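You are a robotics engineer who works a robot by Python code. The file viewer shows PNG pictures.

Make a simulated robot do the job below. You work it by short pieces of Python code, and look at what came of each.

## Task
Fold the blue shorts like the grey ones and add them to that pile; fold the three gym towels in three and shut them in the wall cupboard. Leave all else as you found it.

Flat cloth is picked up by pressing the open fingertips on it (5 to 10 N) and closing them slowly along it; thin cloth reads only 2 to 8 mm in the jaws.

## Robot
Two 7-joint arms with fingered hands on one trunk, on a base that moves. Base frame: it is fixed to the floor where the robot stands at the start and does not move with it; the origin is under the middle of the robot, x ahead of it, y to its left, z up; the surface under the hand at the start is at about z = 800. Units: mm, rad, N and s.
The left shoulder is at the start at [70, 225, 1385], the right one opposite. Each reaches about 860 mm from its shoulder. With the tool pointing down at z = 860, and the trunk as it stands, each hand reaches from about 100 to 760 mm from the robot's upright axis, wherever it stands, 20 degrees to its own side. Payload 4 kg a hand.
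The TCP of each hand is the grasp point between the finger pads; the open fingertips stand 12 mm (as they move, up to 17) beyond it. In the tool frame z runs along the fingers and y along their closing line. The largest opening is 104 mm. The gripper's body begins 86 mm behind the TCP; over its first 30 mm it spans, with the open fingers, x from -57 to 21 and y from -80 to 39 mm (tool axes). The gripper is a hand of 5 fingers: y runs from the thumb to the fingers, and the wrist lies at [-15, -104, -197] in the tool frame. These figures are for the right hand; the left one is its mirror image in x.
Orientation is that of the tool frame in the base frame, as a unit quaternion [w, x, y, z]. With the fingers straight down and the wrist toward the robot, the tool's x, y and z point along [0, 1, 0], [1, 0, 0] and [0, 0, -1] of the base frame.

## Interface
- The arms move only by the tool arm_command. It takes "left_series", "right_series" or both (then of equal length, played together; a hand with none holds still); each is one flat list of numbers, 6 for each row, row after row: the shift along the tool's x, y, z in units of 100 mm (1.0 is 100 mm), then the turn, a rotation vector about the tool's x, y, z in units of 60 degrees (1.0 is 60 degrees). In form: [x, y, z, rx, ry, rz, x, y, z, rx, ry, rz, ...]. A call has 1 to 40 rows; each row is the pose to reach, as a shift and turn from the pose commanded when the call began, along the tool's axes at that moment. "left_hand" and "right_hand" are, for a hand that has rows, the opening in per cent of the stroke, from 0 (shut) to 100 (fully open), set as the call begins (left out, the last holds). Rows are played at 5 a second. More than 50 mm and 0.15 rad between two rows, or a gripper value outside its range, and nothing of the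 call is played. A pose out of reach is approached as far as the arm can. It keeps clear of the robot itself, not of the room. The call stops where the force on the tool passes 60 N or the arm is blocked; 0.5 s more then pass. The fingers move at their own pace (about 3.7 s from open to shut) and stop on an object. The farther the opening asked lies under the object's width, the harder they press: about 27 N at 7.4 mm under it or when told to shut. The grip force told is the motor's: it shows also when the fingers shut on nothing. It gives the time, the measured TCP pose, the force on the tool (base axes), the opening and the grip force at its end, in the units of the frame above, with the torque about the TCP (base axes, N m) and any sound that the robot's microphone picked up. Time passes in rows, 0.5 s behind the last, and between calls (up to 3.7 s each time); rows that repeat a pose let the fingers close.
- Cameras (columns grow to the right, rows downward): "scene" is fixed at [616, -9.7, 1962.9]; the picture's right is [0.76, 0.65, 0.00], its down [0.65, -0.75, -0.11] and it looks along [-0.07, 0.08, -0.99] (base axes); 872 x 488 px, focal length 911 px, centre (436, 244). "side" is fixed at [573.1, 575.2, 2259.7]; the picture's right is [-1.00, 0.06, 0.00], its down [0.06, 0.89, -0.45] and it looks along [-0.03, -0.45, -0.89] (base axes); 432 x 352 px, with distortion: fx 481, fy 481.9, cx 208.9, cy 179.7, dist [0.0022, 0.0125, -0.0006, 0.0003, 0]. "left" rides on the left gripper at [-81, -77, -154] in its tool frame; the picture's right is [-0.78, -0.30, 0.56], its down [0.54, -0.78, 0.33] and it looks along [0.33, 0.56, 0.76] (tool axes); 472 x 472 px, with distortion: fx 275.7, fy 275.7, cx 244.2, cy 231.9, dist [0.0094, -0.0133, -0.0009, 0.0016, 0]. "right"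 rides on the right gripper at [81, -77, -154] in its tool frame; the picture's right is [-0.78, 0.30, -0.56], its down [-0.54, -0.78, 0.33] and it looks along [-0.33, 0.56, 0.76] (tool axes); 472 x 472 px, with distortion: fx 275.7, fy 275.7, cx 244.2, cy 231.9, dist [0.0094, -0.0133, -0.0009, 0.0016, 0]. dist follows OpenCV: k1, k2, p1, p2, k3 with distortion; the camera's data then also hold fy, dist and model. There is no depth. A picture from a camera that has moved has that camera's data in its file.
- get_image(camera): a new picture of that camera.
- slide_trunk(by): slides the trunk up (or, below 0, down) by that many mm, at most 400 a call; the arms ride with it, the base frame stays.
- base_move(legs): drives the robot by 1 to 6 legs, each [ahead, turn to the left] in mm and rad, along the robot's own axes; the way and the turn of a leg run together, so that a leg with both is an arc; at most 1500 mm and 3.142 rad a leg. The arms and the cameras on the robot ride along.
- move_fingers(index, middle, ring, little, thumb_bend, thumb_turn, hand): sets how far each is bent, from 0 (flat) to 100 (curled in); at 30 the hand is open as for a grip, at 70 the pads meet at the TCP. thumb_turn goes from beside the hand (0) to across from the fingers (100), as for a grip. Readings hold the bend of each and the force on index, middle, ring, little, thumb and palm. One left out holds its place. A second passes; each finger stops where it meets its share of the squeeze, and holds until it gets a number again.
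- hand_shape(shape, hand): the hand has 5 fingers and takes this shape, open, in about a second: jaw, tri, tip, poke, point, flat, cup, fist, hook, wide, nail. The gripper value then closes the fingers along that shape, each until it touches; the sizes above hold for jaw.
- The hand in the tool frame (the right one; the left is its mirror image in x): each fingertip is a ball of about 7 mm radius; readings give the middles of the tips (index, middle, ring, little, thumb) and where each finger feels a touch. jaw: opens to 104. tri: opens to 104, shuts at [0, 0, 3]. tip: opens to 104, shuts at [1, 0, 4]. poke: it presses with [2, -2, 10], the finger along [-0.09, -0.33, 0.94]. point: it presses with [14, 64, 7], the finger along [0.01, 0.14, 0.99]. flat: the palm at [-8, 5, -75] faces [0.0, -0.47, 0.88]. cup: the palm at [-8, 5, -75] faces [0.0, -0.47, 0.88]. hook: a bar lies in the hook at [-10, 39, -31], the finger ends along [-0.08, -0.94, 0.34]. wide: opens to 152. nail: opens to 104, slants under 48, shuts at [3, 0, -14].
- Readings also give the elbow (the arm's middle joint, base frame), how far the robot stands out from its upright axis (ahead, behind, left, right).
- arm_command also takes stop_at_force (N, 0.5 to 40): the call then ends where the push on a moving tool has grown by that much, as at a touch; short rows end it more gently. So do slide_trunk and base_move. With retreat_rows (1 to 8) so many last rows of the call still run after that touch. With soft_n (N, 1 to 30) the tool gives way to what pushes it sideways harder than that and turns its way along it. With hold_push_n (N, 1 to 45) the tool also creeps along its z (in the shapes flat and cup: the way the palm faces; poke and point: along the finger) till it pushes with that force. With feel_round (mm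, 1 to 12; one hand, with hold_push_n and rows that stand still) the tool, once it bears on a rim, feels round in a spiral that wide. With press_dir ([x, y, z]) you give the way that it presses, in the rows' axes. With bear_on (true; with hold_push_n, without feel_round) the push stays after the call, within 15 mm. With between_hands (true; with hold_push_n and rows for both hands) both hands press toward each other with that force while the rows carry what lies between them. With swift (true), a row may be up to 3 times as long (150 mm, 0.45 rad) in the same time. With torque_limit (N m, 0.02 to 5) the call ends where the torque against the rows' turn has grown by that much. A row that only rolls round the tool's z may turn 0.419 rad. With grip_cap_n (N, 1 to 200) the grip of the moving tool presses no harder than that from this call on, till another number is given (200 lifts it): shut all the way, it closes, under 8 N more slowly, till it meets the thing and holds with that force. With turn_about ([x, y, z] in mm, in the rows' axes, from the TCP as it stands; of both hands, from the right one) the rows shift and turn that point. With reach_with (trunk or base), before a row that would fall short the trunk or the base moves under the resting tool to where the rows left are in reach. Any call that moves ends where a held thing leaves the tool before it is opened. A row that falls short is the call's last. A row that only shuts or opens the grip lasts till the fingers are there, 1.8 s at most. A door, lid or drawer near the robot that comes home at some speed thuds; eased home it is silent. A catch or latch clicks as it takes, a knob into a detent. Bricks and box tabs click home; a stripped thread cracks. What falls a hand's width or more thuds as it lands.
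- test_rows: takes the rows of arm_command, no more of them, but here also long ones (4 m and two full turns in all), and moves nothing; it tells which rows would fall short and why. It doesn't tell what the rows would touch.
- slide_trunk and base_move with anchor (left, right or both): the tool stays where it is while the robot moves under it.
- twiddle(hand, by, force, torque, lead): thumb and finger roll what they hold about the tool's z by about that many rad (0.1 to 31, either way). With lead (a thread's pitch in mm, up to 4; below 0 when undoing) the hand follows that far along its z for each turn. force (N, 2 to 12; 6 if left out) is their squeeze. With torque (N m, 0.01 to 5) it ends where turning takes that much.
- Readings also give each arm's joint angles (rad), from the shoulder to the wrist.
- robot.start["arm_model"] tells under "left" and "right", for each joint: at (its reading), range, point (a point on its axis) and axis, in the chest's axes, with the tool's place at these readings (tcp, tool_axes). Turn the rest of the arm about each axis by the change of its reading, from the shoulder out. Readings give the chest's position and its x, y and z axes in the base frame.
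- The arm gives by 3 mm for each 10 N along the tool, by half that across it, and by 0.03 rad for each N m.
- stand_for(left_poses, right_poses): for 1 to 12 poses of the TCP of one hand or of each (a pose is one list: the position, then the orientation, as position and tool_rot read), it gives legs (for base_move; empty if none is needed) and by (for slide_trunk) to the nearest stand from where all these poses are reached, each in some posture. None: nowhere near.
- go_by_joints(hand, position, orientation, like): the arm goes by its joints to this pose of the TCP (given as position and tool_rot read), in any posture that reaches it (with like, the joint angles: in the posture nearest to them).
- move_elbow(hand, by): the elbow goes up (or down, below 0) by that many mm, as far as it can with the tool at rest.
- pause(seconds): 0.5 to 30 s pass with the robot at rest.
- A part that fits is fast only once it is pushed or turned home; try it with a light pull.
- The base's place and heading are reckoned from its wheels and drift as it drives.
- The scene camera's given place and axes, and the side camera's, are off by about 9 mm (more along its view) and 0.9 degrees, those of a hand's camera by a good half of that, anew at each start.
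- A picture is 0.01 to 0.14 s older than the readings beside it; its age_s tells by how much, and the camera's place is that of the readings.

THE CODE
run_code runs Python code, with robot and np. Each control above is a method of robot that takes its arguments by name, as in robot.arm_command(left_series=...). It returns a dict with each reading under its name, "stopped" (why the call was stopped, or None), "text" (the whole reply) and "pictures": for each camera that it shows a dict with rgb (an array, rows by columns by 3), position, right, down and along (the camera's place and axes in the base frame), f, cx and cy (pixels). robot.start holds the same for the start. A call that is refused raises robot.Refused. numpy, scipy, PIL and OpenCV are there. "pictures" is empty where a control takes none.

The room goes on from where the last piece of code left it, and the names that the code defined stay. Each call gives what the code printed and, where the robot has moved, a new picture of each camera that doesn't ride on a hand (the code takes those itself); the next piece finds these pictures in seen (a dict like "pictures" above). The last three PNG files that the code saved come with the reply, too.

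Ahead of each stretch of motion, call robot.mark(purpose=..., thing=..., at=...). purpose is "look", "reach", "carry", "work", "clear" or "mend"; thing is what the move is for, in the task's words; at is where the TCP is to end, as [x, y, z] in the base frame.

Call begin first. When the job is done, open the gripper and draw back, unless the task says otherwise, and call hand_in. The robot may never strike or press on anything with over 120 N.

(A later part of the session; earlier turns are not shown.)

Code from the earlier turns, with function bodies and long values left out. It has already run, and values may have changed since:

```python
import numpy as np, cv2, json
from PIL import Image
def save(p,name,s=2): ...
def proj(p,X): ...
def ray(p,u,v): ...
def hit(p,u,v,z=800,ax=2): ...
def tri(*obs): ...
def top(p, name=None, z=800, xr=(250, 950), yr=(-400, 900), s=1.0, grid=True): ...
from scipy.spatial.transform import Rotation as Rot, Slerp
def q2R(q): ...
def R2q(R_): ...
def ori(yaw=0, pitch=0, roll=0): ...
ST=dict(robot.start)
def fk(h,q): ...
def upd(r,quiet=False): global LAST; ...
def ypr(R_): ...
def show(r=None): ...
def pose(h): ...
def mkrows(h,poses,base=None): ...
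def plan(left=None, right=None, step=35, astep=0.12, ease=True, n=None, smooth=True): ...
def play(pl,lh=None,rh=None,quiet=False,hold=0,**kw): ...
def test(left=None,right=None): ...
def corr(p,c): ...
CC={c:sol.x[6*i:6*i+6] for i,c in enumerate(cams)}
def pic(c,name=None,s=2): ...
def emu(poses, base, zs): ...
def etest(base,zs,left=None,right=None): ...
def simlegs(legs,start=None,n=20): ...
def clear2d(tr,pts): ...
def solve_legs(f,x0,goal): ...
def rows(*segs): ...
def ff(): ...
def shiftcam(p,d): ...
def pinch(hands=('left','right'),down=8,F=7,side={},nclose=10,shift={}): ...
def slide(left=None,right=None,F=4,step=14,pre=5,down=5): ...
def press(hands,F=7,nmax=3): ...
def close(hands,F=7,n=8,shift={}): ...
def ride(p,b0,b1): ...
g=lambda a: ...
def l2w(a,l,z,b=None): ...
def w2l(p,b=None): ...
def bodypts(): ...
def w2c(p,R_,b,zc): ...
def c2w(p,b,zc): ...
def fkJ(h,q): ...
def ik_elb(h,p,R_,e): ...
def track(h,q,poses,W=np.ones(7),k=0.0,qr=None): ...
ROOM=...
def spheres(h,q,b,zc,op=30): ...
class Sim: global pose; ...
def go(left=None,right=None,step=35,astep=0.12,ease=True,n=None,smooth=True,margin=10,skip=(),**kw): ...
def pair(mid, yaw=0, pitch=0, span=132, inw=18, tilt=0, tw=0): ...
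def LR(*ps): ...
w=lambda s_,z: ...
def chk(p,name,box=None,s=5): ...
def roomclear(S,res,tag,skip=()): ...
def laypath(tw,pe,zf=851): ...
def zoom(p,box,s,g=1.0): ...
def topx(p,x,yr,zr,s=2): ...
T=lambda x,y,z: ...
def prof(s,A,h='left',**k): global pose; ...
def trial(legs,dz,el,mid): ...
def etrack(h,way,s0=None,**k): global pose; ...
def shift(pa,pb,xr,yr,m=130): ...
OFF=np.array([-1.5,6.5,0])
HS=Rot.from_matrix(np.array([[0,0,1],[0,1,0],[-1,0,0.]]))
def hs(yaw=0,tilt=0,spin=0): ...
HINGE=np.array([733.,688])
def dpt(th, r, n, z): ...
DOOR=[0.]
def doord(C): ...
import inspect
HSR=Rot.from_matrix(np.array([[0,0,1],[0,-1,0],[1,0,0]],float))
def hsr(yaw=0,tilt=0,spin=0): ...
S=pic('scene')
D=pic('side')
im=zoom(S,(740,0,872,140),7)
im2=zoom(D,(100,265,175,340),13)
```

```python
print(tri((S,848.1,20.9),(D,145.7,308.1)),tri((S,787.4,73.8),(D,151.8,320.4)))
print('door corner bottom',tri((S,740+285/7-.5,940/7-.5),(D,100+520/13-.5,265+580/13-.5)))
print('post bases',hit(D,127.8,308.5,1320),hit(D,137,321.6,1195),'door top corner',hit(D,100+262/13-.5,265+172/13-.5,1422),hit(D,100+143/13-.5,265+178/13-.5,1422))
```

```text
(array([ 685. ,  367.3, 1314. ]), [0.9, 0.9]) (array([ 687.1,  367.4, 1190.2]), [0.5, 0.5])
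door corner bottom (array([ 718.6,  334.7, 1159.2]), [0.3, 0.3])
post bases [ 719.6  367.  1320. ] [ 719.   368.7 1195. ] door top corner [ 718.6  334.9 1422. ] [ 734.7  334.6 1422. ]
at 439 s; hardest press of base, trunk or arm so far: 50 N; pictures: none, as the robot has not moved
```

```python
def doord(C):
    t=np.radians(DOOR[0]);d=C[:,:2]-HINGE;r=-d[:,0]*np.sin(t)-d[:,1]*np.cos(t);n=-d[:,0]*np.cos(t)+d[:,1]*np.sin(t);Q=np.c_[r,n,C[:,2]]
    box=lambda a,b:np.linalg.norm(np.maximum(np.maximum(np.array(a)-Q,Q-np.array(b)),0),axis=1)
    return box((0,-2,1159),(354,14,1422))
def handd(C):
    b=dpt(DOOR[0],320.5,47,0)[:2];dz=np.maximum(np.maximum(1190-C[:,2],C[:,2]-1314),0)
    return np.hypot(np.linalg.norm(C[:,:2]-b,axis=1),dz)-5
ROOM['cup']=((735,332,1159),(965,690,1422));ROOM['handle']=handd;ROOM['cdoor']=doord
DOOR[0]=0
for fw in(0,45):
    print('forward',fw)
    s=Sim();s.op={'left':45,'right':45}
    Lp,Rp=s.p['left'],s.p['right']
    s.go(left=[(Lp[0]+[-5,0,45],Lp[1]),(Lp[0]+[-40,-10,80],ori(0,30,-5))],right=[(Rp[0]+[-5,0,45],Rp[1]),(Rp[0]+[10,0,130],ori(10,30,10))]).rep()
    if fw: s.base([[fw,0]]).rep()
    G=dpt(0,320.5,47,1268)+OFF
    YW=45
    s.op['right']=35
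    s.go(right=[(T(560,230,1180),hsr(YW-10,-10,20)),(G-hsr(YW).apply([0,0,60]),hsr(YW))]).rep()
    s.go(right=[(G+hsr(YW).apply([0,0,3]),hsr(YW))]).rep()
    s.op['right']=10
    for th in range(5,41,5):
        DOOR[0]=th;s.go(right=[(dpt(th,320.5,47,1268)+OFF+hsr(YW-th).apply([0,0,3]),hsr(YW-th))])
        print(th,s.q['right'].round(2),end='');s.rep(30)
    DOOR[0]=0
```

```text
forward 0
  clear {'self': (16, '1', 'cam/cam')} elb {'l': [170.0, 642.0, 1034.0], 'r': [-16.0, -79.0, 916.0]} q6 [-1.56, -0.98] warn [] [] 0
  clear {'self': (4, '16', 'cam/fore')} elb {'l': [170.0, 642.0, 1034.0], 'r': [191.0, 171.0, 1076.0]} q6 [-1.56, -0.7] warn ['r12:err0 j2', 'r13:err5 j2'] ['r21:err0 j2'] 10
  clear {'cup': (12, 'r2', 'tip'), 'handle': (-8, 'r2', 'tip'), 'cdoor': (-3, 'r2', 'tip'), 'self': (34, '0', 'cam/upper')} elb {'l': [170.0, 642.0, 1034.0], 'r': [212.0, 178.0, 1145.0]} q6 [-1.56, -0.51] warn ['r0:err0 j2', 'r1:err12 j2'] ['r2:err24 j2'] 3
5 [ 1.18 -0.4  -0.24  0.86 -0.72 -0.68  2.23]  clear {'handle': (18, 'r0', 'tip'), 'cdoor': (3, 'r0', 'tip')} elb {'l': [170.0, 642.0, 1034.0], 'r': [203.0, 180.0, 1114.0]} q6 [-1.56, -0.68] warn ['r0:err44 j2'] ['r0:err44 j2'] 1
10 [ 1.13 -0.4  -0.35  0.98 -0.81 -0.85  2.33]  clear {'handle': (26, 'r0', 'tip'), 'cdoor': (3, 'r0', 'tip')} elb {'l': [170.0, 642.0, 1034.0], 'r': [196.0, 182.0, 1098.0]} q6 [-1.56, -0.85] warn ['r0:err51 j2'] ['r0:err51 j2'] 1
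15 [ 1.11 -0.4  -0.48  1.03 -0.86 -1.01  2.42]  clear {'cdoor': (-4, 'r0', 'tip'), 'self': (29, '0', 'cam/upper')} elb {'l': [170.0, 642.0, 1034.0], 'r': [192.0, 184.0, 1091.0]} q6 [-1.56, -1.01] warn ['r0:err56 j2'] ['r0:err56 j2'] 1
20 [ 1.12 -0.4  -0.6   1.04 -0.89 -1.19  2.51]  clear {'cdoor': (-7, 'r0', 'tip')} elb {'l': [170.0, 642.0, 1034.0], 'r': [192.0, 186.0, 1094.0]} q6 [-1.56, -1.19] warn ['r0:err64 j2'] ['r0:err64 j2'] 1
25 [ 1.15 -0.4  -0.72  1.01 -0.89 -1.36  2.59]  clear {'cdoor': (2, 'r0', 'tip')} elb {'l': [170.0, 642.0, 1034.0], 'r': [195.0, 188.0, 1103.0]} q6 [-1.56, -1.36] warn ['r0:err80 j2'] ['r0:err80 j2'] 1
30 [ 1.21 -0.4  -0.83  0.95 -0.86 -1.52  2.67]  clear {'cdoor': (19, 'r0', 'thumb')} elb {'l': [170.0, 642.0, 1034.0], 'r': [200.0, 189.0, 1119.0]} q6 [-1.56, -1.52] warn ['r0:err107 j2'] ['r0:err107 j2'] 1
35 [ 1.29 -0.4  -0.94  0.86 -0.79 -1.68  2.74]  clear {'cdoor': (23, 'r0', 'thumb')} elb {'l': [170.0, 642.0, 1034.0], 'r': [205.0, 190.0, 1139.0]} q6 [-1.56, -1.68] warn ['r0:err146 j2'] ['r0:err146 j2'] 1
40 [ 1.36 -0.4  -1.03  0.78 -0.71 -1.83  2.8 ]  clear {} elb {'l': [170.0, 642.0, 1034.0], 'r': [209.0, 191.0, 1159.0]} q6 [-1.56, -1.83] warn ['r0:err192 j2'] ['r0:err192 j2'] 1
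forward 45
  clear {'self': (16, '1', 'cam/cam')} elb {'l': [170.0, 642.0, 1034.0], 'r': [-16.0, -79.0, 916.0]} q6 [-1.56, -0.98] warn [] [] 0
  clear {} elb {'l': [215.0, 640.0, 1034.0], 'r': [29.0, -80.0, 916.0]} q6 [-1.56, -0.98] warn [] [] 0
  clear {'self': (4, '18', 'cam/fore')} elb {'l': [215.0, 640.0, 1034.0], 'r': [219.0, 171.0, 1045.0]} q6 [-1.56, -0.84] warn ['r12:err0 j2', 'r13:err6 j2'] ['r21:err0 j2'] 10
  clear {'cup': (15, 'r2', 'tip'), 'handle': (-1, 'r2', 'tip'), 'cdoor': (-1, 'r2', 'tip'), 'self': (12, '0', 'cam/upper')} elb {'l': [215.0, 640.0, 1034.0], 'r': [240.0, 179.0, 1093.0]} q6 [-1.56, -0.69] warn ['r0:err0 j2', 'r1:err7 j2'] ['r2:err15 j2'] 3
5 [ 1.04 -0.4  -0.34  1.14 -0.66 -0.83  2.14]  clear {'handle': (5, 'r0', 'tip'), 'cdoor': (-1, 'r0', 'tip'), 'self': (18, '0', 'cam/upper')} elb {'l': [215.0, 640.0, 1034.0], 'r': [230.0, 181.0, 1074.0]} q6 [-1.56, -0.83] warn ['r0:err31 j2'] ['r0:err31 j2'] 1
10 [ 1.01 -0.4  -0.45  1.22 -0.76 -0.98  2.25]  clear {'handle': (10, 'r0', 'tip'), 'cdoor': (-6, 'r0', 'tip'), 'self': (13, '0', 'cam/upper')} elb {'l': [215.0, 640.0, 1034.0], 'r': [224.0, 183.0, 1064.0]} q6 [-1.56, -0.98] warn ['r0:err36 j2'] ['r0:err36 j2'] 1
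15 [ 1.   -0.4  -0.57  1.25 -0.84 -1.14  2.35]  clear {'handle': (15, 'r0', 'tip'), 'cdoor': (-7, 'r0', 'tip'), 'self': (11, '0', 'cam/upper')} elb {'l': [215.0, 640.0, 1034.0], 'r': [222.0, 185.0, 1063.0]} q6 [-1.56, -1.14] warn ['r0:err40 j2'] ['r0:err40 j2'] 1
20 [ 1.02 -0.4  -0.68  1.24 -0.89 -1.3   2.44]  clear {'handle': (24, 'r0', 'tip'), 'cdoor': (-4, 'r0', 'tip'), 'self': (13, '0', 'cam/upper')} elb {'l': [215.0, 640.0, 1034.0], 'r': [224.0, 187.0, 1068.0]} q6 [-1.56, -1.3] warn ['r0:err49 j2'] ['r0:err49 j2'] 1
25 [ 1.07 -0.4  -0.79  1.21 -0.9  -1.47  2.52]  clear {'handle': (27, 'r0', 'thumb'), 'cdoor': (-7, 'r0', 'tip'), 'self': (19, '0', 'cam/upper')} elb {'l': [215.0, 640.0, 1034.0], 'r': [230.0, 188.0, 1079.0]} q6 [-1.56, -1.47] warn ['r0:err65 j2'] ['r0:err65 j2'] 1
30 [ 1.14 -0.4  -0.9   1.14 -0.88 -1.64  2.59]  clear {'handle': (27, 'r0', 'thumb'), 'cdoor': (15, 'r0', 'tip')} elb {'l': [215.0, 640.0, 1034.0], 'r': [237.0, 189.0, 1097.0]} q6 [-1.56, -1.64] warn ['r0:err90 j2'] ['r0:err90 j2'] 1
35 [ 1.22 -0.4  -0.99  1.04 -0.83 -1.8   2.67]  clear {'cdoor': (7, 'r0', 'thumb')} elb {'l': [215.0, 640.0, 1034.0], 'r': [244.0, 190.0, 1118.0]} q6 [-1.56, -1.8] warn ['r0:err127 j2'] ['r0:err127 j2'] 1
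40 [ 1.31 -0.4  -1.08  0.94 -0.74 -1.95  2.74]  clear {'cdoor': (27, 'r0', 'thumb')} elb {'l': [215.0, 640.0, 1034.0], 'r': [250.0, 190.0, 1142.0]} q6 [-1.56, -1.95] warn ['r0:err173 j2'] ['r0:err173 j2'] 1
at 439 s; hardest press of base, trunk or arm so far: 50 N; pictures: none, as the robot has not moved
```

```python
def simj(s,h,q1,n=20,pr=True):
    q0=s.q[h].copy();E=[];TP=[]
    for i in range(1,n+1):
        s.q[h]=q0+(q1-q0)*i/n;t,Rm,pts=fk(h,s.q[h]);s.p[h]=(c2w(t,s.b,s.zc),Rot.from_euler('z',s.b[2])*Rot.from_matrix(Rm));s.probe(f'J{i}');E.append(int(c2w(pts[3],s.b,s.zc)[1]));TP.append(s.p[h][0].round().astype(int).tolist())
    if pr: print('  elb y',E[::2],'\n  tcp',TP[1::3])
    return s
DOOR[0]=0
for YW,ey in((-12,470),(-12,530)):
    s=Sim();s.op={'left':45,'right':45}
    Lp,Rp=s.p['left'],s.p['right']
    s.go(left=[(Lp[0]+[0,0,20],Lp[1])],right=[(Rp[0]+[0,0,20],Rp[1])]).trunk(70).rep()
    G=dpt(0,320.5,47,1268)+OFF;R0=hs(YW)
    pre=G-R0.apply([0,0,75])
    pc,Rc=w2c(pre,R0,s.b,s.zc);ec,_=w2c([190,ey,1080],None,s.b,s.zc)
    q1=ik_elb('left',pc,Rc,ec);print(s.q['left'].round(2),q1.round(2))
    simj(s,'left',q1).rep()
    s.go(left=[(G+R0.apply([0,0,5]),R0)]).rep()
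    s.op['left']=10
    for th in range(10,41,10):
        DOOR[0]=th;s.go(left=[(dpt(th,320.5,47,1268)+OFF+hs(YW-th).apply([0,0,5]),hs(YW-th))])
        print(th,s.q['left'].round(2),end='');s.rep(30)
    DOOR[0]=0
```

```text
clear {'self': (16, '0', 'cam/cam')} elb {'l': [186.0, 637.0, 1125.0], 'r': [34.0, -50.0, 991.0]} q6 [-1.29, -1.39] warn [] [] 0
[ 1.02  0.5  -1.41  1.75  0.46 -1.29  1.38] [ 0.86 -0.05 -0.46  1.46 -0.84 -1.18  2.42]
  elb y [629, 612, 596, 579, 563, 546, 529, 513, 496, 480] 
  tcp [[444, 291, 954], [496, 268, 1024], [538, 263, 1094], [569, 276, 1158], [591, 305, 1211], [605, 344, 1248], [611, 389, 1268]]
  clear {'self': (14, 'J1', 'cam/cam')} elb {'l': [185.0, 473.0, 1078.0], 'r': [34.0, -50.0, 991.0]} q6 [-1.18, -1.39] warn [] [] 0
  clear {'cup': (28, 'l2', 'tip'), 'handle': (19, 'l2', 'tip'), 'cdoor': (12, 'l2', 'tip')} elb {'l': [220.0, 449.0, 1140.0], 'r': [34.0, -50.0, 991.0]} q6 [-1.02, -1.39] warn [] [] 0
10 [ 0.87  0.01 -0.41  1.44 -0.65 -0.99  2.34]  clear {'handle': (2, 'l1', 'tip'), 'cdoor': (-7, 'l0', 'tip')} elb {'l': [189.0, 491.0, 1080.0], 'r': [34.0, -50.0, 991.0]} q6 [-0.99, -1.39] warn [] [] 0
20 [ 0.73  0.17 -0.38  1.75 -0.34 -0.98  2.15]  clear {'handle': (2, 'l1', 'tip'), 'cdoor': (-7, 'l0', 'tip')} elb {'l': [159.0, 546.0, 1050.0], 'r': [34.0, -50.0, 991.0]} q6 [-0.98, -1.39] warn [] [] 0
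30 [ 0.63  0.38 -0.31  1.95  0.02 -0.93  2.05]  clear {'handle': (2, 'l1', 'tip'), 'cdoor': (-7, 'l0', 'tip')} elb {'l': [127.0, 617.0, 1043.0], 'r': [34.0, -50.0, 991.0]} q6 [-0.93, -1.39] warn [] [] 0
40 [ 0.53  0.65 -0.22  2.04  0.41 -0.78  1.98]  clear {'Lwall': (5, 'l1', 'upper'), 'handle': (2, 'l1', 'tip'), 'cdoor': (-7, 'l0', 'tip')} elb {'l': [82.0, 698.0, 1062.0], 'r': [34.0, -50.0, 991.0]} q6 [-0.78, -1.39] warn [] [] 0
  clear {'self': (16, '0', 'cam/cam')} elb {'l': [186.0, 637.0, 1125.0], 'r': [34.0, -50.0, 991.0]} q6 [-1.29, -1.39] warn [] [] 0
[ 1.02  0.5  -1.41  1.75  0.46 -1.29  1.38] [ 0.93  0.09 -0.65  1.47 -0.71 -1.29  2.54]
  elb y [631, 619, 607, 594, 582, 570, 558, 545, 533, 521] 
  tcp [[442, 301, 948], [493, 287, 1007], [534, 286, 1069], [567, 298, 1130], [590, 321, 1185], [604, 353, 1231], [610, 391, 1267]]
  clear {'self': (16, 'J1', 'cam/cam')} elb {'l': [200.0, 516.0, 1096.0], 'r': [34.0, -50.0, 991.0]} q6 [-1.29, -1.39] warn [] [] 0
  clear {'cup': (28, 'l2', 'tip'), 'handle': (19, 'l2', 'tip'), 'cdoor': (12, 'l2', 'tip')} elb {'l': [229.0, 475.0, 1153.0], 'r': [34.0, -50.0, 991.0]} q6 [-1.1, -1.39] warn [] [] 0
10 [ 0.94  0.14 -0.61  1.44 -0.55 -1.09  2.49]  clear {'handle': (2, 'l1', 'tip'), 'cdoor': (-7, 'l0', 'tip')} elb {'l': [202.0, 533.0, 1101.0], 'r': [34.0, -50.0, 991.0]} q6 [-1.09, -1.39] warn [] [] 0
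20 [ 0.82  0.33 -0.56  1.75 -0.3  -1.04  2.36]  clear {'handle': (2, 'l1', 'tip'), 'cdoor': (-7, 'l0', 'tip')} elb {'l': [170.0, 595.0, 1077.0], 'r': [34.0, -50.0, 991.0]} q6 [-1.04, -1.39] warn [] [] 0
30 [ 0.71  0.56 -0.49  1.95 -0.01 -0.93  2.3 ]  clear {'handle': (2, 'l1', 'tip'), 'cdoor': (-7, 'l0', 'tip')} elb {'l': [131.0, 666.0, 1077.0], 'r': [34.0, -50.0, 991.0]} q6 [-0.93, -1.39] warn [] [] 0
40 [ 0.61  0.84 -0.41  2.04  0.32 -0.7   2.26]  clear {'Lwall': (-38, 'l1', 'upper'), 'handle': (2, 'l1', 'tip'), 'cdoor': (-7, 'l0', 'tip')} elb {'l': [78.0, 740.0, 1105.0], 'r': [34.0, -50.0, 991.0]} q6 [-0.7, -1.39] warn [] [] 0
at 439 s; hardest press of base, trunk or arm so far: 50 N; pictures: none, as the robot has not moved
```

```python
import copy
def thumbclear(rel,op=12,dz=6):
    # distance of hand spheres from door for a given relative yaw
    DOOR[0]=0;R0=hs(rel);p=dpt(0,320.5,47,1268)+R0.apply([0,0,dz]);pc,Rc=p,R0
    pts={'thumbmid':([0,-27,-31],10),'thumb':([0,-42,-65],20),'ttip':([0,-7-op/2,3],7),'ftip':([0,7+op/2,3],7),'knuck':([10,35,-45],11)}
    return {k:round(float(doord(np.array([p+R0.apply(v[0])]))[0]-v[1])) for k,v in pts.items()}
for rel in(-30,-20,0,50,60,70,80): print(rel,thumbclear(rel))
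for YW,YE,ey,tilt in((-15,-5,450,0),(-15,0,420,0),(-15,-5,450,15)):
    DOOR[0]=0;print('---',YW,YE,ey,tilt)
    s=Sim();s.op={'left':45,'right':45}
    Lp,Rp=s.p['left'],s.p['right']
    s.go(left=[(Lp[0]+[0,0,20],Lp[1])],right=[(Rp[0]+[0,0,20],Rp[1])]).trunk(70);s.res={}
    G=dpt(0,320.5,47,1268)+OFF;R0=hs(YW,tilt)
    pre=G-R0.apply([0,0,75])
    pc,Rc=w2c(pre,R0,s.b,s.zc);ec,_=w2c([190,ey,1080],None,s.b,s.zc)
    q1=ik_elb('left',pc,Rc,ec);print(q1.round(2))
    simj(s,'left',q1,pr=False).rep()
    s.go(left=[(G+R0.apply([0,0,5]),R0)]);s.res={}
    s.op['left']=10
    for th in range(10,81,10):
        DOOR[0]=th;Rq=hs(YW+(YE-YW)*min(1,th/40),tilt);s.go(left=[(dpt(th,320.5,47,1268)+OFF+Rq.apply([0,0,5]),Rq)],n=1 if 0 else None)
        print(th,s.q['left'].round(2),c2w(fk('left',s.q['left'])[2][3],s.b,s.zc).round(),s.res.get('Lwall'),s.warn[-1:]);s.res={}
DOOR[0]=0
```

```text
-30 {'thumbmid': 58, 'thumb': 85, 'ttip': 25, 'ftip': 12, 'knuck': 38}
-20 {'thumbmid': 56, 'thumb': 83, 'ttip': 22, 'ftip': 13, 'knuck': 47}
0 {'thumbmid': 48, 'thumb': 72, 'ttip': 17, 'ftip': 17, 'knuck': 61}
50 {'thumbmid': 19, 'thumb': 35, 'ttip': 10, 'ftip': 30, 'knuck': 74}
60 {'thumbmid': 12, 'thumb': 27, 'ttip': 10, 'ftip': 33, 'knuck': 72}
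70 {'thumbmid': 6, 'thumb': 19, 'ttip': 11, 'ftip': 35, 'knuck': 68}
80 {'thumbmid': 1, 'thumb': 12, 'ttip': 12, 'ftip': 37, 'knuck': 63}
--- -15 -5 450 0
[ 0.81 -0.1  -0.35  1.49 -0.84 -1.07  2.31]
  clear {'self': (13, 'J1', 'cam/cam')} elb {'l': [175.0, 457.0, 1069.0], 'r': [34.0, -50.0, 991.0]} q6 [-1.07, -1.39] warn [] [] 0
10 [ 0.88 -0.13 -0.35  1.35 -0.92 -1.06  2.4 ] [ 186.  446. 1086.] (187, 'l0', 'upper') []
20 [ 0.75 -0.11 -0.35  1.6  -0.92 -1.16  2.29] [ 161.  455. 1054.] (187, 'l0', 'upper') []
30 [ 0.65 -0.07 -0.35  1.81 -0.92 -1.24  2.21] [ 138.  468. 1030.] (187, 'l0', 'upper') []
40 [ 0.56 -0.02 -0.32  1.99 -0.9  -1.3   2.13] [ 117.  486. 1011.] (187, 'l0', 'upper') []
50 [ 0.48  0.06 -0.24  2.16 -0.8  -1.31  2.05] [ 97. 515. 997.] (179, 'l1', 'fing') []
60 [ 0.42  0.16 -0.12  2.27 -0.65 -1.3   2.  ] [ 77. 549. 990.] (128, 'l1', 'fing') []
70 [ 0.35  0.26  0.04  2.32 -0.46 -1.27  1.97] [ 57. 587. 988.] (74, 'l1', 'fing') []
80 [ 0.3   0.37  0.21  2.3  -0.27 -1.21  1.96] [ 39. 624. 993.] (18, 'l1', 'fing') []
--- -15 0 420 0
[ 0.79 -0.2  -0.24  1.49 -0.91 -0.99  2.23]
  clear {'self': (12, 'J1', 'cam/cam')} elb {'l': [166.0, 429.0, 1066.0], 'r': [34.0, -50.0, 991.0]} q6 [-0.99, -1.39] warn [] [] 0
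10 [ 0.86 -0.23 -0.24  1.33 -1.03 -1.    2.35] [ 178.  418. 1085.] (187, 'l0', 'upper') []
20 [ 0.73 -0.23 -0.26  1.57 -1.06 -1.1   2.26] [ 151.  419. 1054.] (187, 'l0', 'upper') []
30 [ 0.63 -0.21 -0.26  1.77 -1.08 -1.17  2.18] [ 128.  424. 1031.] (187, 'l0', 'upper') []
40 [ 0.55 -0.18 -0.25  1.94 -1.08 -1.22  2.1 ] [ 108.  435. 1014.] (187, 'l0', 'upper') []
50 [ 0.47 -0.12 -0.18  2.12 -0.97 -1.23  2.  ] [ 91. 458. 998.] (182, 'l1', 'fing') []
60 [ 0.42 -0.03 -0.07  2.24 -0.82 -1.23  1.91] [ 78. 488. 987.] (132, 'l1', 'fing') []
70 [ 0.39  0.07  0.07  2.3  -0.63 -1.22  1.86] [ 69. 525. 983.] (77, 'l1', 'fing') []
80 [ 0.36  0.18  0.23  2.29 -0.43 -1.19  1.83] [ 60. 565. 984.] (21, 'l1', 'fing') []
--- -15 -5 450 15
[ 0.75 -0.07 -0.4   1.37 -1.17 -0.9   2.82]
  clear {'handle': (42, 'lJ17', 'tip'), 'self': (15, 'J1', 'cam/cam')} elb {'l': [162.0, 468.0, 1052.0], 'r': [34.0, -50.0, 991.0]} q6 [-0.9, -1.39] warn [] [] 0
10 [ 0.83 -0.12 -0.38  1.26 -1.22 -0.91  2.83] [ 178.  451. 1073.] (187, 'l0', 'upper') ['l2:err2 j7']
20 [ 0.69 -0.09 -0.37  1.53 -1.19 -0.98  2.69] [ 147.  461. 1039.] (187, 'l0', 'upper') ['l2:err2 j7']
30 [ 0.57 -0.05 -0.36  1.75 -1.16 -1.03  2.58] [ 119.  474. 1014.] (187, 'l0', 'upper') ['l2:err2 j7']
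40 [ 0.47 -0.   -0.33  1.93 -1.12 -1.06  2.5 ] [ 93. 493. 995.] (187, 'l0', 'upper') ['l2:err2 j7']
50 [ 0.38  0.09 -0.26  2.09 -1.01 -1.06  2.42] [ 67. 525. 982.] (178, 'l1', 'upper') ['l2:err2 j7']
60 [ 0.3   0.2  -0.15  2.21 -0.86 -1.04  2.39] [ 43. 563. 976.] (128, 'l1', 'fing') ['l2:err2 j7']
70 [ 0.23  0.31 -0.    2.26 -0.7  -1.    2.39] [ 19. 604. 979.] (74, 'l1', 'fing') ['l2:err2 j7']
80 [ 0.16  0.43  0.15  2.24 -0.54 -0.93  2.42] [ -2. 643. 989.] (18, 'l1', 'fing') ['l2:err2 j7']
at 439 s; hardest press of base, trunk or arm so far: 50 N; pictures: none, as the robot has not moved
```

```python
DOOR[0]=0
Lp,Rp=pose('left'),pose('right')
robot.mark(purpose='clear',thing='orange gym towel',at=[float(v) for v in Lp[0]+[0,0,90]])
go(left=[(Lp[0]+[0,0,22],Lp[1])],right=[(Rp[0]+[0,0,22],Rp[1])],n=3,lh=44,rh=44,quiet=True)
upd(robot.slide_trunk(by=70))
S=pic('scene','s.png',1.5)
```

```text
t 441.6 stopped: None base [-151.0, 282.3, -0.03] chest z 1280.8
  left [404.8, 315.9, 910.9] ypr [ 0.1 -0.1 -5.1] F [-0.3, -0.2, 1.7] open 45.8 grip 0.2 elb [186.0, 636.0, 1126.0]
  right [398.9, 109.8, 910.9] ypr [0.2 0.  4.9] F [-0.2, -0.3, -0.2] open 44.6 grip 0.1 elb [35.0, -50.0, 992.0]
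  extra {'hardest press of base, trunk or arm so far': '50 N', 'stops so far': 2}
at 442 s; hardest press of base, trunk or arm so far: 50 N; pictures: scene, side, s.png
```

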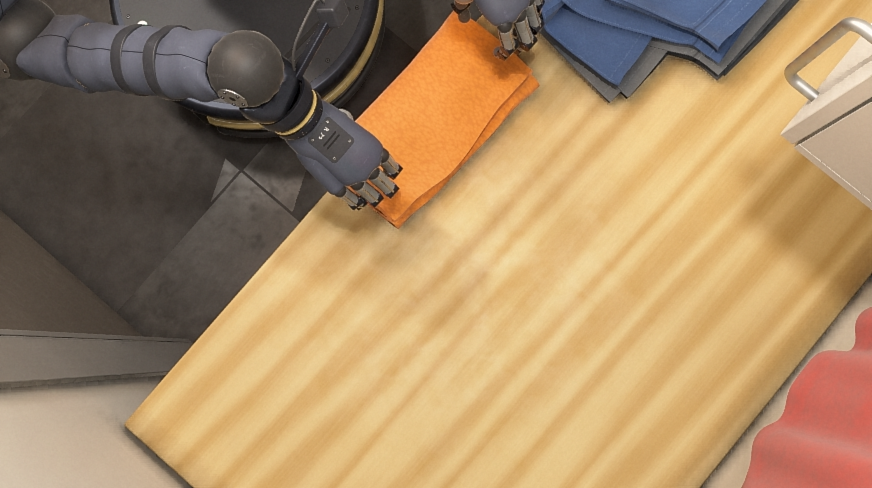

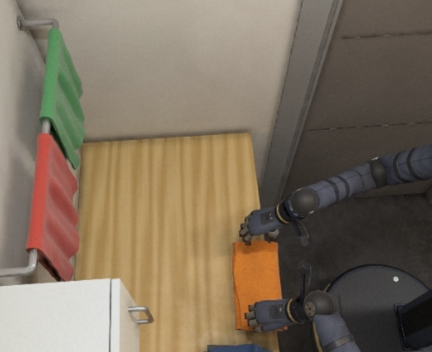

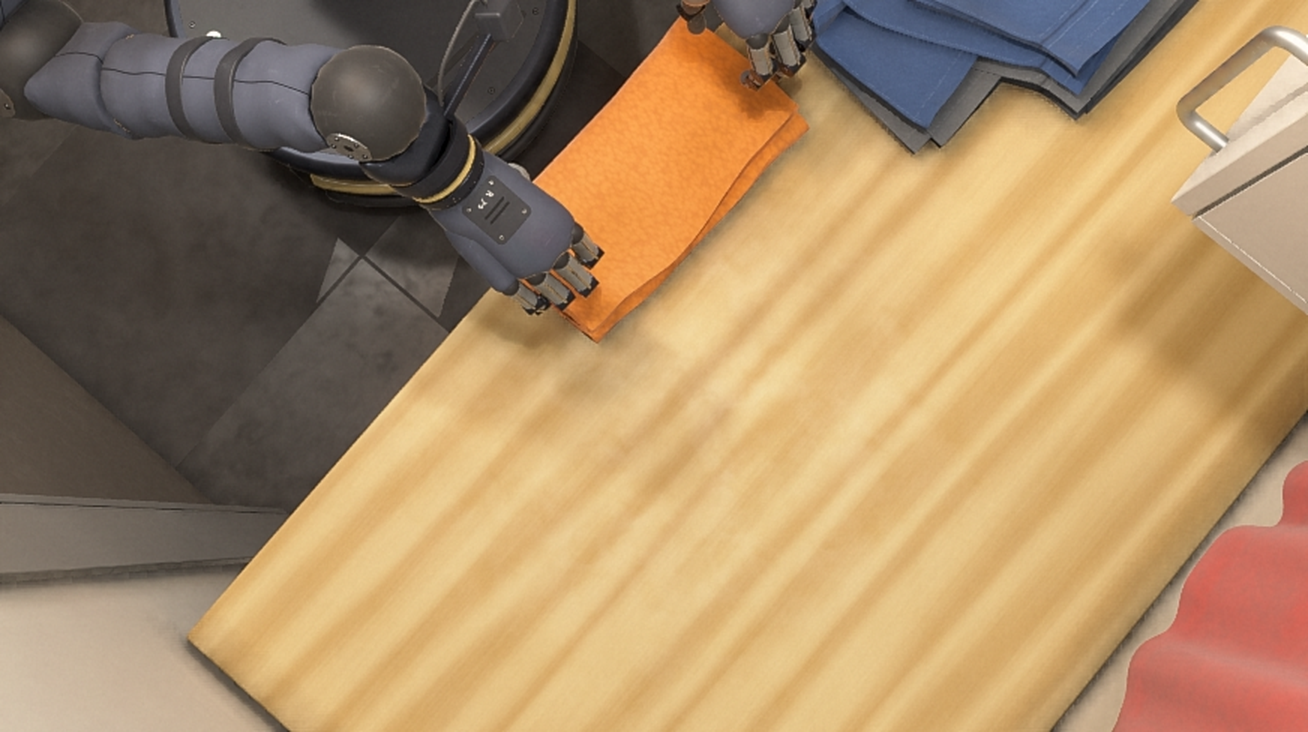

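```python
s=Sim();YW=-15
G=dpt(0,320.5,47,1268)+OFF;R0=hs(YW);pre=G-R0.apply([0,0,70])
pc,Rc=w2c(pre,R0,s.b,s.zc);ec,_=w2c([190,440,1075],None,s.b,s.zc)
q1=ik_elb('left',pc,Rc,ec);print(q1.round(2));simj(s,'left',q1).rep()
print(R2q(R0),ypr(q2R(R2q(R0))),ypr(R0))
robot.mark(purpose='reach',thing='wall cupboard handle',at=[float(v) for v in G])
try:
    upd(robot.go_by_joints(hand='left',position=[float(v) for v in pre],orientation=[float(v) for v in R2q(R0)],like=[float(v) for v in q1]))
except robot.Refused as e: print('refused',e)
print(ST['left_joint angles'])
L=pic('left','l.png',2);S=pic('scene');D=pic('side')
```

```text
[ 0.81 -0.14 -0.3   1.46 -0.87 -1.03  2.29]
  elb y [631, 611, 592, 572, 552, 533, 513, 494, 474, 455] 
  tcp [[446, 288, 959], [498, 256, 1038], [539, 248, 1116], [570, 263, 1184], [594, 296, 1235], [609, 342, 1264], [618, 392, 1269]]
  clear {'self': (13, 'J1', 'cam/cam')} elb {'l': [173.0, 447.0, 1070.0], 'r': [36.0, -47.0, 992.0]} q6 [-1.03, -1.39] warn [] [] 0
solution.py:74: UserWarning: Gimbal lock detected. Setting third angle to zero since it is not possible to uniquely determine all angles.
[0.7010573846499779, 0.09229595564125725, 0.7010573846499779, -0.09229595564125725] [ 75.  -0. -90.] [ 75.  -0. -90.]
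t 443.6 stopped: None base [-151.0, 282.3, -0.03] chest z 1280.7
  left [617.5, 392.0, 1267.5] ypr [ 37.4  37.4 -89.9] F [0.1, 4.8, 3.9] open 45.8 grip 0.1 elb [212.0, 555.0, 1124.0]
  right [398.8, 109.8, 911.6] ypr [0.2 0.1 4.9] F [-0.5, -0.4, -0.1] open 44.6 grip 0.1 elb [36.0, -50.0, 992.0]
  extra {'hardest press of base, trunk or arm so far': '50 N', 'stops so far': 2}
[1.023, 0.234, -0.812, 1.478, -0.531, -1.314, 2.653]
at 444 s; hardest press of base, trunk or arm so far: 50 N; pictures: scene, side, l.png
```

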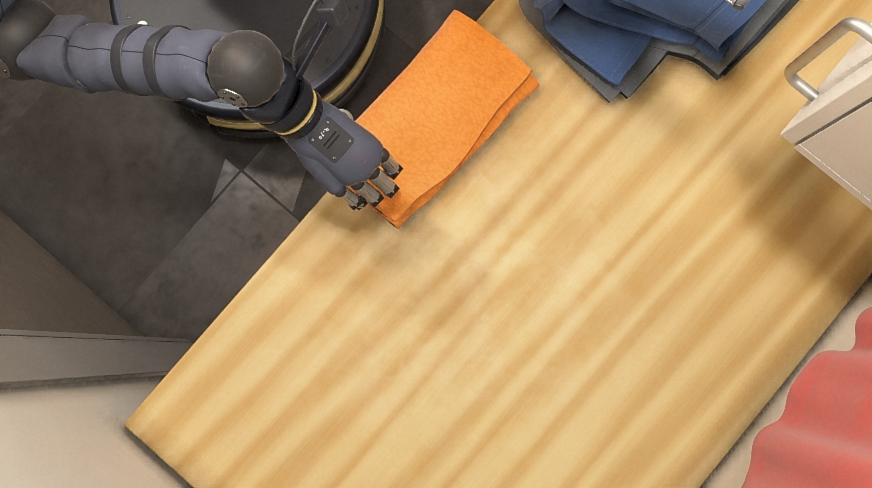

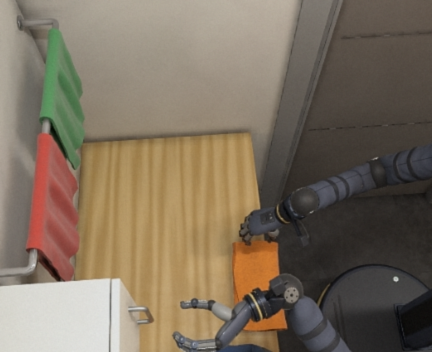

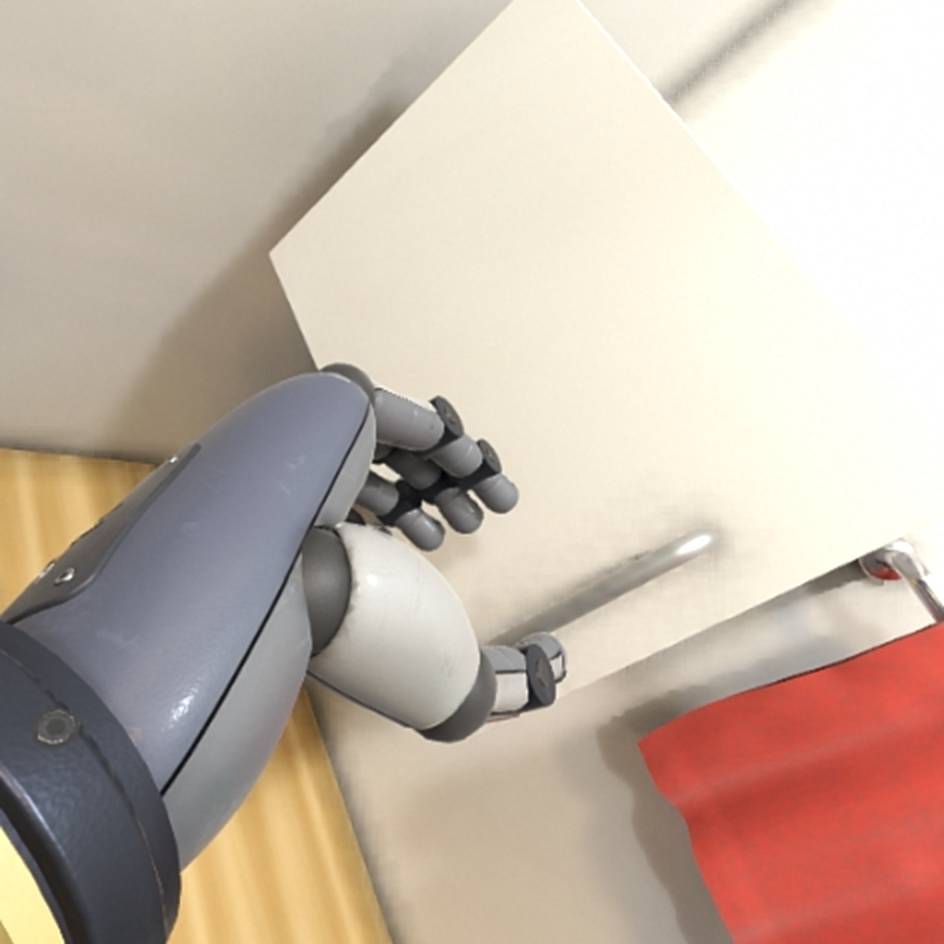

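```python
P_,R_=pose('left')
print('door top-left',hit(L,270/2,254/2,719+OFF[0],0)-OFF,'top edge pts',[ (hit(L,u/2,v/2,719+OFF[0],0)-OFF).round() for u,v in((540,2),(582,2),(670,105),(318,368),(880,545),(560,688))])
print('bar',[(hit(L,u/2,v/2,686+OFF[0],0)-OFF).round() for u,v in((690,548),(600,590),(510,637))])
im=cv2.resize(L['rgb'],None,fx=2,fy=2,interpolation=cv2.INTER_CUBIC)
for X in [T(686,367.5,z) for z in range(1190,1315,12)]+[T(719,334,z) for z in range(1159,1423,20)]+[T(719,688,z) for z in range(1159,1423,20)]+[P_+R_.apply(t) for t in ST['left_fingertips']]:
    u,v=proj(L,X);cv2.circle(im,(int(u*2+1),int(v*2+1)),3,(255,0,0),-1)
Image.fromarray(im).save('l.png')
```

```text
door top-left [ 719.   697.1 1163.7] top edge pts [array([ 719.,  680., 1407.]), array([ 719.,  657., 1423.]), array([ 719.,  562., 1422.]), array([ 719.,  586., 1164.]), array([ 719.,  333., 1376.]), array([ 719.,  337., 1222.])]
bar [array([ 686.,  365., 1316.]), array([ 686.,  367., 1275.]), array([ 686.,  368., 1226.])]
at 444 s; hardest press of base, trunk or arm so far: 50 N; pictures: l.png
```

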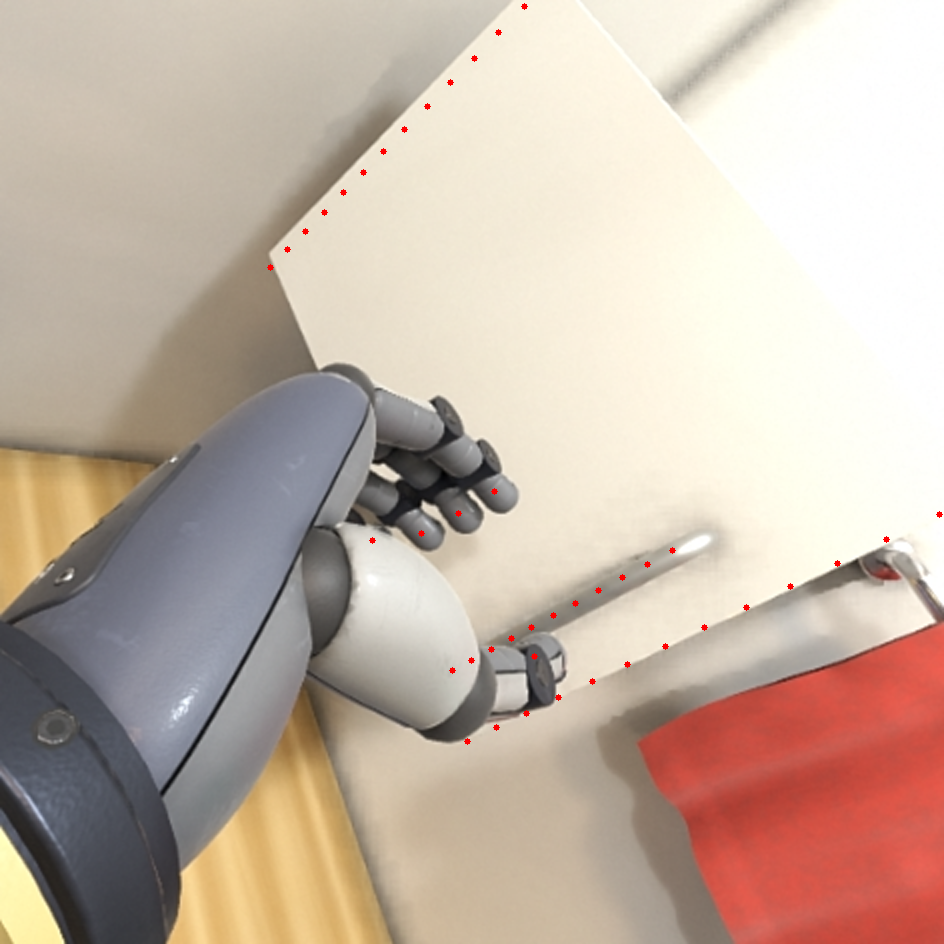

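```python
upd(robot.move_elbow(hand='left',by=-55));print(ST['left_joint angles'])
G=T(686,367.5,1268);R0=hs(-15)
go(left=[(G+R0.apply([0,0,6]),R0)],step=22,skip={('handle','tip'),('cdoor','tip')},margin=3);print(ST['left_joint angles'])
L=pic('left','l.png',2)
```

```text
t 444.9 stopped: None base [-150.9, 282.3, -0.03] chest z 1280.5
  left [617.6, 392.3, 1267.4] ypr [172.5 -97.5 -89.9] F [1.3, 4.0, 4.6] open 45.8 grip 0.0 elb [180.0, 468.0, 1072.0]
  right [398.7, 110.0, 911.4] ypr [0.2 0.  4.9] F [-1.0, -0.5, 0.0] open 44.6 grip 0.1 elb [35.0, -50.0, 992.0]
  extra {'hardest press of base, trunk or arm so far': '50 N', 'stops so far': 2}
[0.829, -0.056, -0.387, 1.477, -0.812, -1.087, 2.351]
t 446.3 stopped: None base [-151.0, 282.3, -0.03] chest z 1279.7
  left [689.9, 372.6, 1268.5] ypr [-124.  -160.9  -89.8] F [0.0, 3.0, 2.2] open 45.8 grip 0.2 elb [225.0, 474.0, 1142.0]
  right [398.5, 109.6, 911.2] ypr [0.2 0.1 4.9] F [-0.6, -0.7, 0.0] open 44.6 grip 0.1 elb [35.0, -51.0, 991.0]
  extra {"left joints allow a turn about the tool's z of": [4.014, -3.665], 'hardest press of base, trunk or arm so far': '50 N', 'stops so far': 2}
[1.087, -0.021, -0.574, 1.04, -0.752, -1.03, 2.646]
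at 446 s; hardest press of base, trunk or arm so far: 50 N; pictures: scene, side, l.png
```

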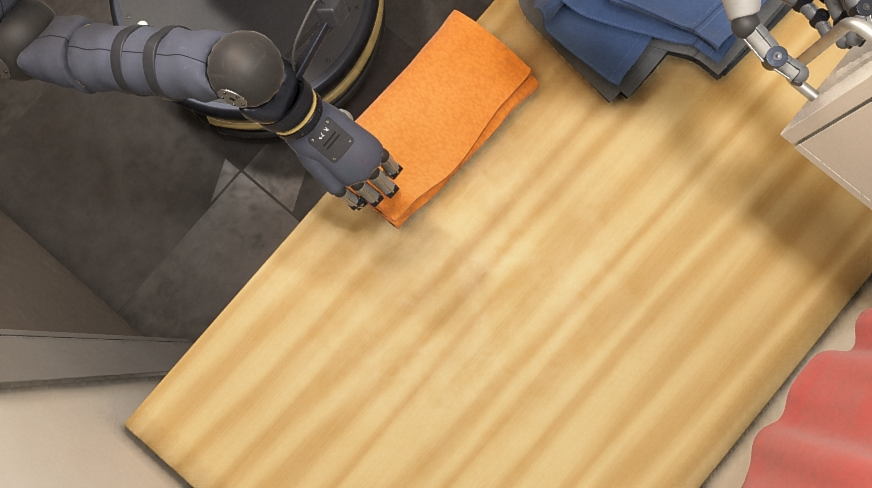

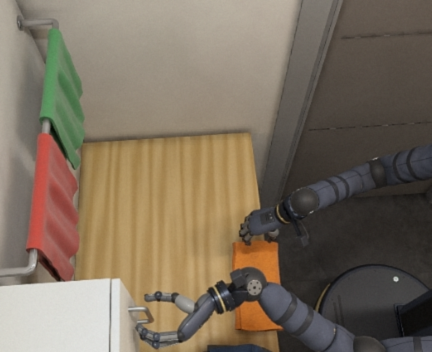

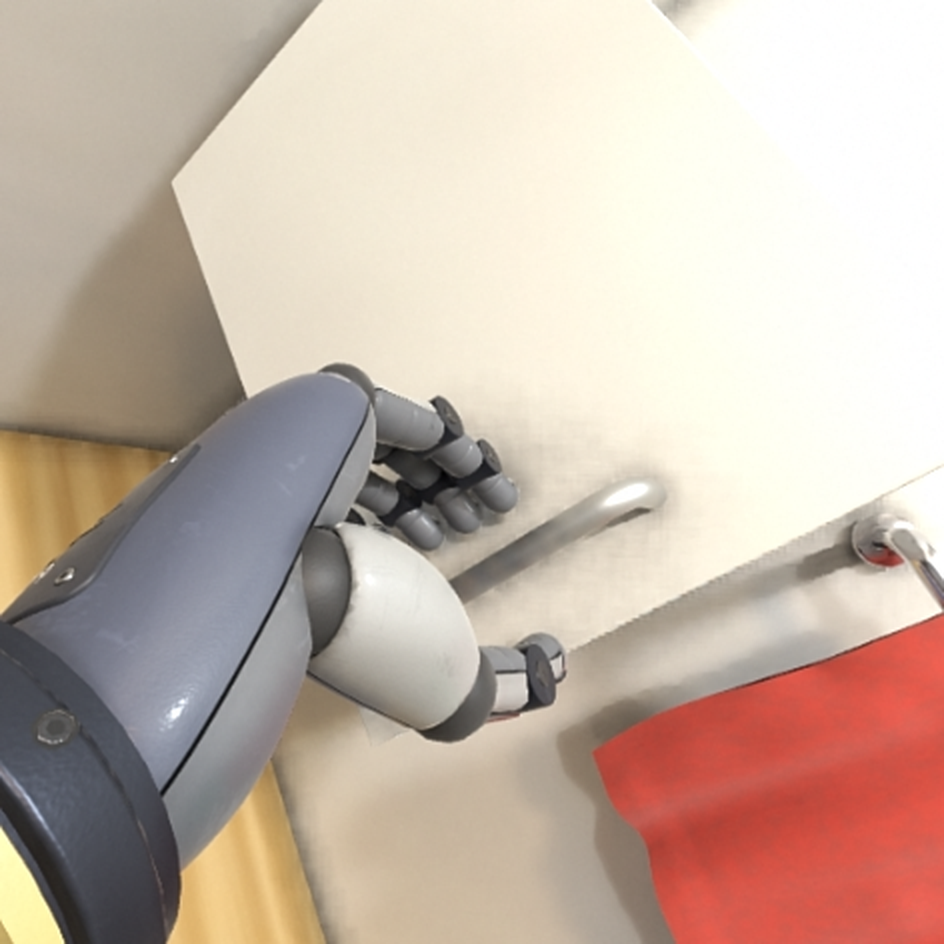

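```python
HINGE=np.array([727.,693.]);HR,HN=325.5,41
def doord(C):
    t=np.radians(DOOR[0]);d=C[:,:2]-HINGE;r=-d[:,0]*np.sin(t)-d[:,1]*np.cos(t);n=-d[:,0]*np.cos(t)+d[:,1]*np.sin(t);Q=np.c_[r,n,C[:,2]]
    box=lambda a,b:np.linalg.norm(np.maximum(np.maximum(np.array(a)-Q,Q-np.array(b)),0),axis=1)
    return box((0,-8,1159),(359,8,1422))
def handd(C):
    b=dpt(DOOR[0],HR,HN,0)[:2];dz=np.maximum(np.maximum(1190-C[:,2],C[:,2]-1314),0)
    return np.hypot(np.linalg.norm(C[:,:2]-b,axis=1),dz)-5
ROOM['cdoor']=doord;ROOM['handle']=handd
def hpose(th,yaw): 
    Rq=hs(yaw);return (dpt(th,HR,HN,1268)+OFF+Rq.apply([0,0,6]),Rq)
upd(robot.arm_command(left_series=rows((0,0,0),(0,0,0)),left_hand=0,grip_cap_n=16))
print(ST['left_finger forces'],ST['left_fingertips'])
robot.mark(purpose='work',thing='wall cupboard door',at=[float(v) for v in hpose(78,-3)[0]])
if ST['left_opening']<14:
    ths=[0.5,1.5,3,5,8,11.5,15,19,23,26.5,29,30]
    r=play({'left':[hpose(t,-15+t*0.3) for t in ths]},soft_n=10)
    print(r['text'][:400]);print(ST['left_joint angles'],hpose(30,-6)[0])
L=pic('left','l.png',2);S=pic('scene');D=pic('side')
```

```text
t 449.5 stopped: None base [-150.9, 282.3, -0.03] chest z 1279.7
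  left [689.7, 372.2, 1267.8] ypr [ 14.3  60.7 -89.6] F [1.2, 3.8, 4.7] open 0.0 grip 15.6 elb [225.0, 475.0, 1141.0]
  right [398.9, 109.6, 910.8] ypr [0.2 0.  4.9] F [-0.6, -0.8, -0.1] open 44.6 grip 0.2 elb [35.0, -51.0, 991.0]
  extra {'left_mean force': [0.61, 3.24, 3.87], 'left_touch': [[-6.8, 2.2, -3.7], [8.3, 1.0, -1.8], [26.2, 3.0, -5.1], [41.8, 4.3, -11.6], [-1.8, -3.2, -5.0]], 'right_mean force': [-0.58, -0.71, -0.08], "left joints allow a turn about the tool's z of": [4.014, -3.665], 'hardest press of base, trunk or arm so far': '50 N', 'stops so far': 2}
[7.1, 2.0, 1.5, 5.4, 14.0, 0.0] [[-5.8, 4.2, 3.3], [9.5, 1.1, 2.5], [27.5, 4.8, 0.2], [42.5, 7.8, -11.7], [0.2, -6.6, 2.3]]
t 452.4 stopped: None base [-150.9, 282.3, -0.03] chest z 1279.7
  left [533.1, 437.9, 1268.5] ypr [-93.  177.  -89.8] F [1.9, 4.0, 3.7] open 0.0 grip 16.3 elb [160.0, 517.0, 1047.0]
  right [398.8, 110.0, 911.0] ypr [0.2 0.1 4.9] F [-0.7, -0.7, -0.2] open 44.6 grip 0.1 elb [36.0, -51.0, 991.0]
  extra {'left_touch': [None, None, None, [44.1, 5.1, -16.5], None], "left joints allow a turn about the tool's z of": [3.665, -1.047], 'hardest press of base, trunk or arm so far': '50 N', 'stops so far': 2}
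time: 452.4
left_position: [533.1, 437.9, 1268.5]
left_tool_rot: [0.707, 0.037, 0.705, -0.037]
left_contact_force: [1.9, 4.0, 3.7]
left_torque: [-0.02, 0.76, -0.34]
left_opening: 0.0
left_gripper_force: 16.3
left_shape: jaw
left_bend: [71.0, 72.0, 71.0, 71.0, 70.0, 100.0]
left_finger forces: [0.0, 0.1, 0.1, 1.7, 0.1, 0.0]
left_fingertips: [[-5.8, 4.2, 3.3], [11.4, 1.1, 3.0], [27.2, 3.4, -0.7], [42
[0.735, 0.099, -0.524, 1.812, -0.833, -1.426, 2.353] [ 533.21008982  437.48156029 1268.        ]
at 452 s; hardest press of base, trunk or arm so far: 50 N; pictures: scene, side, l.png
```

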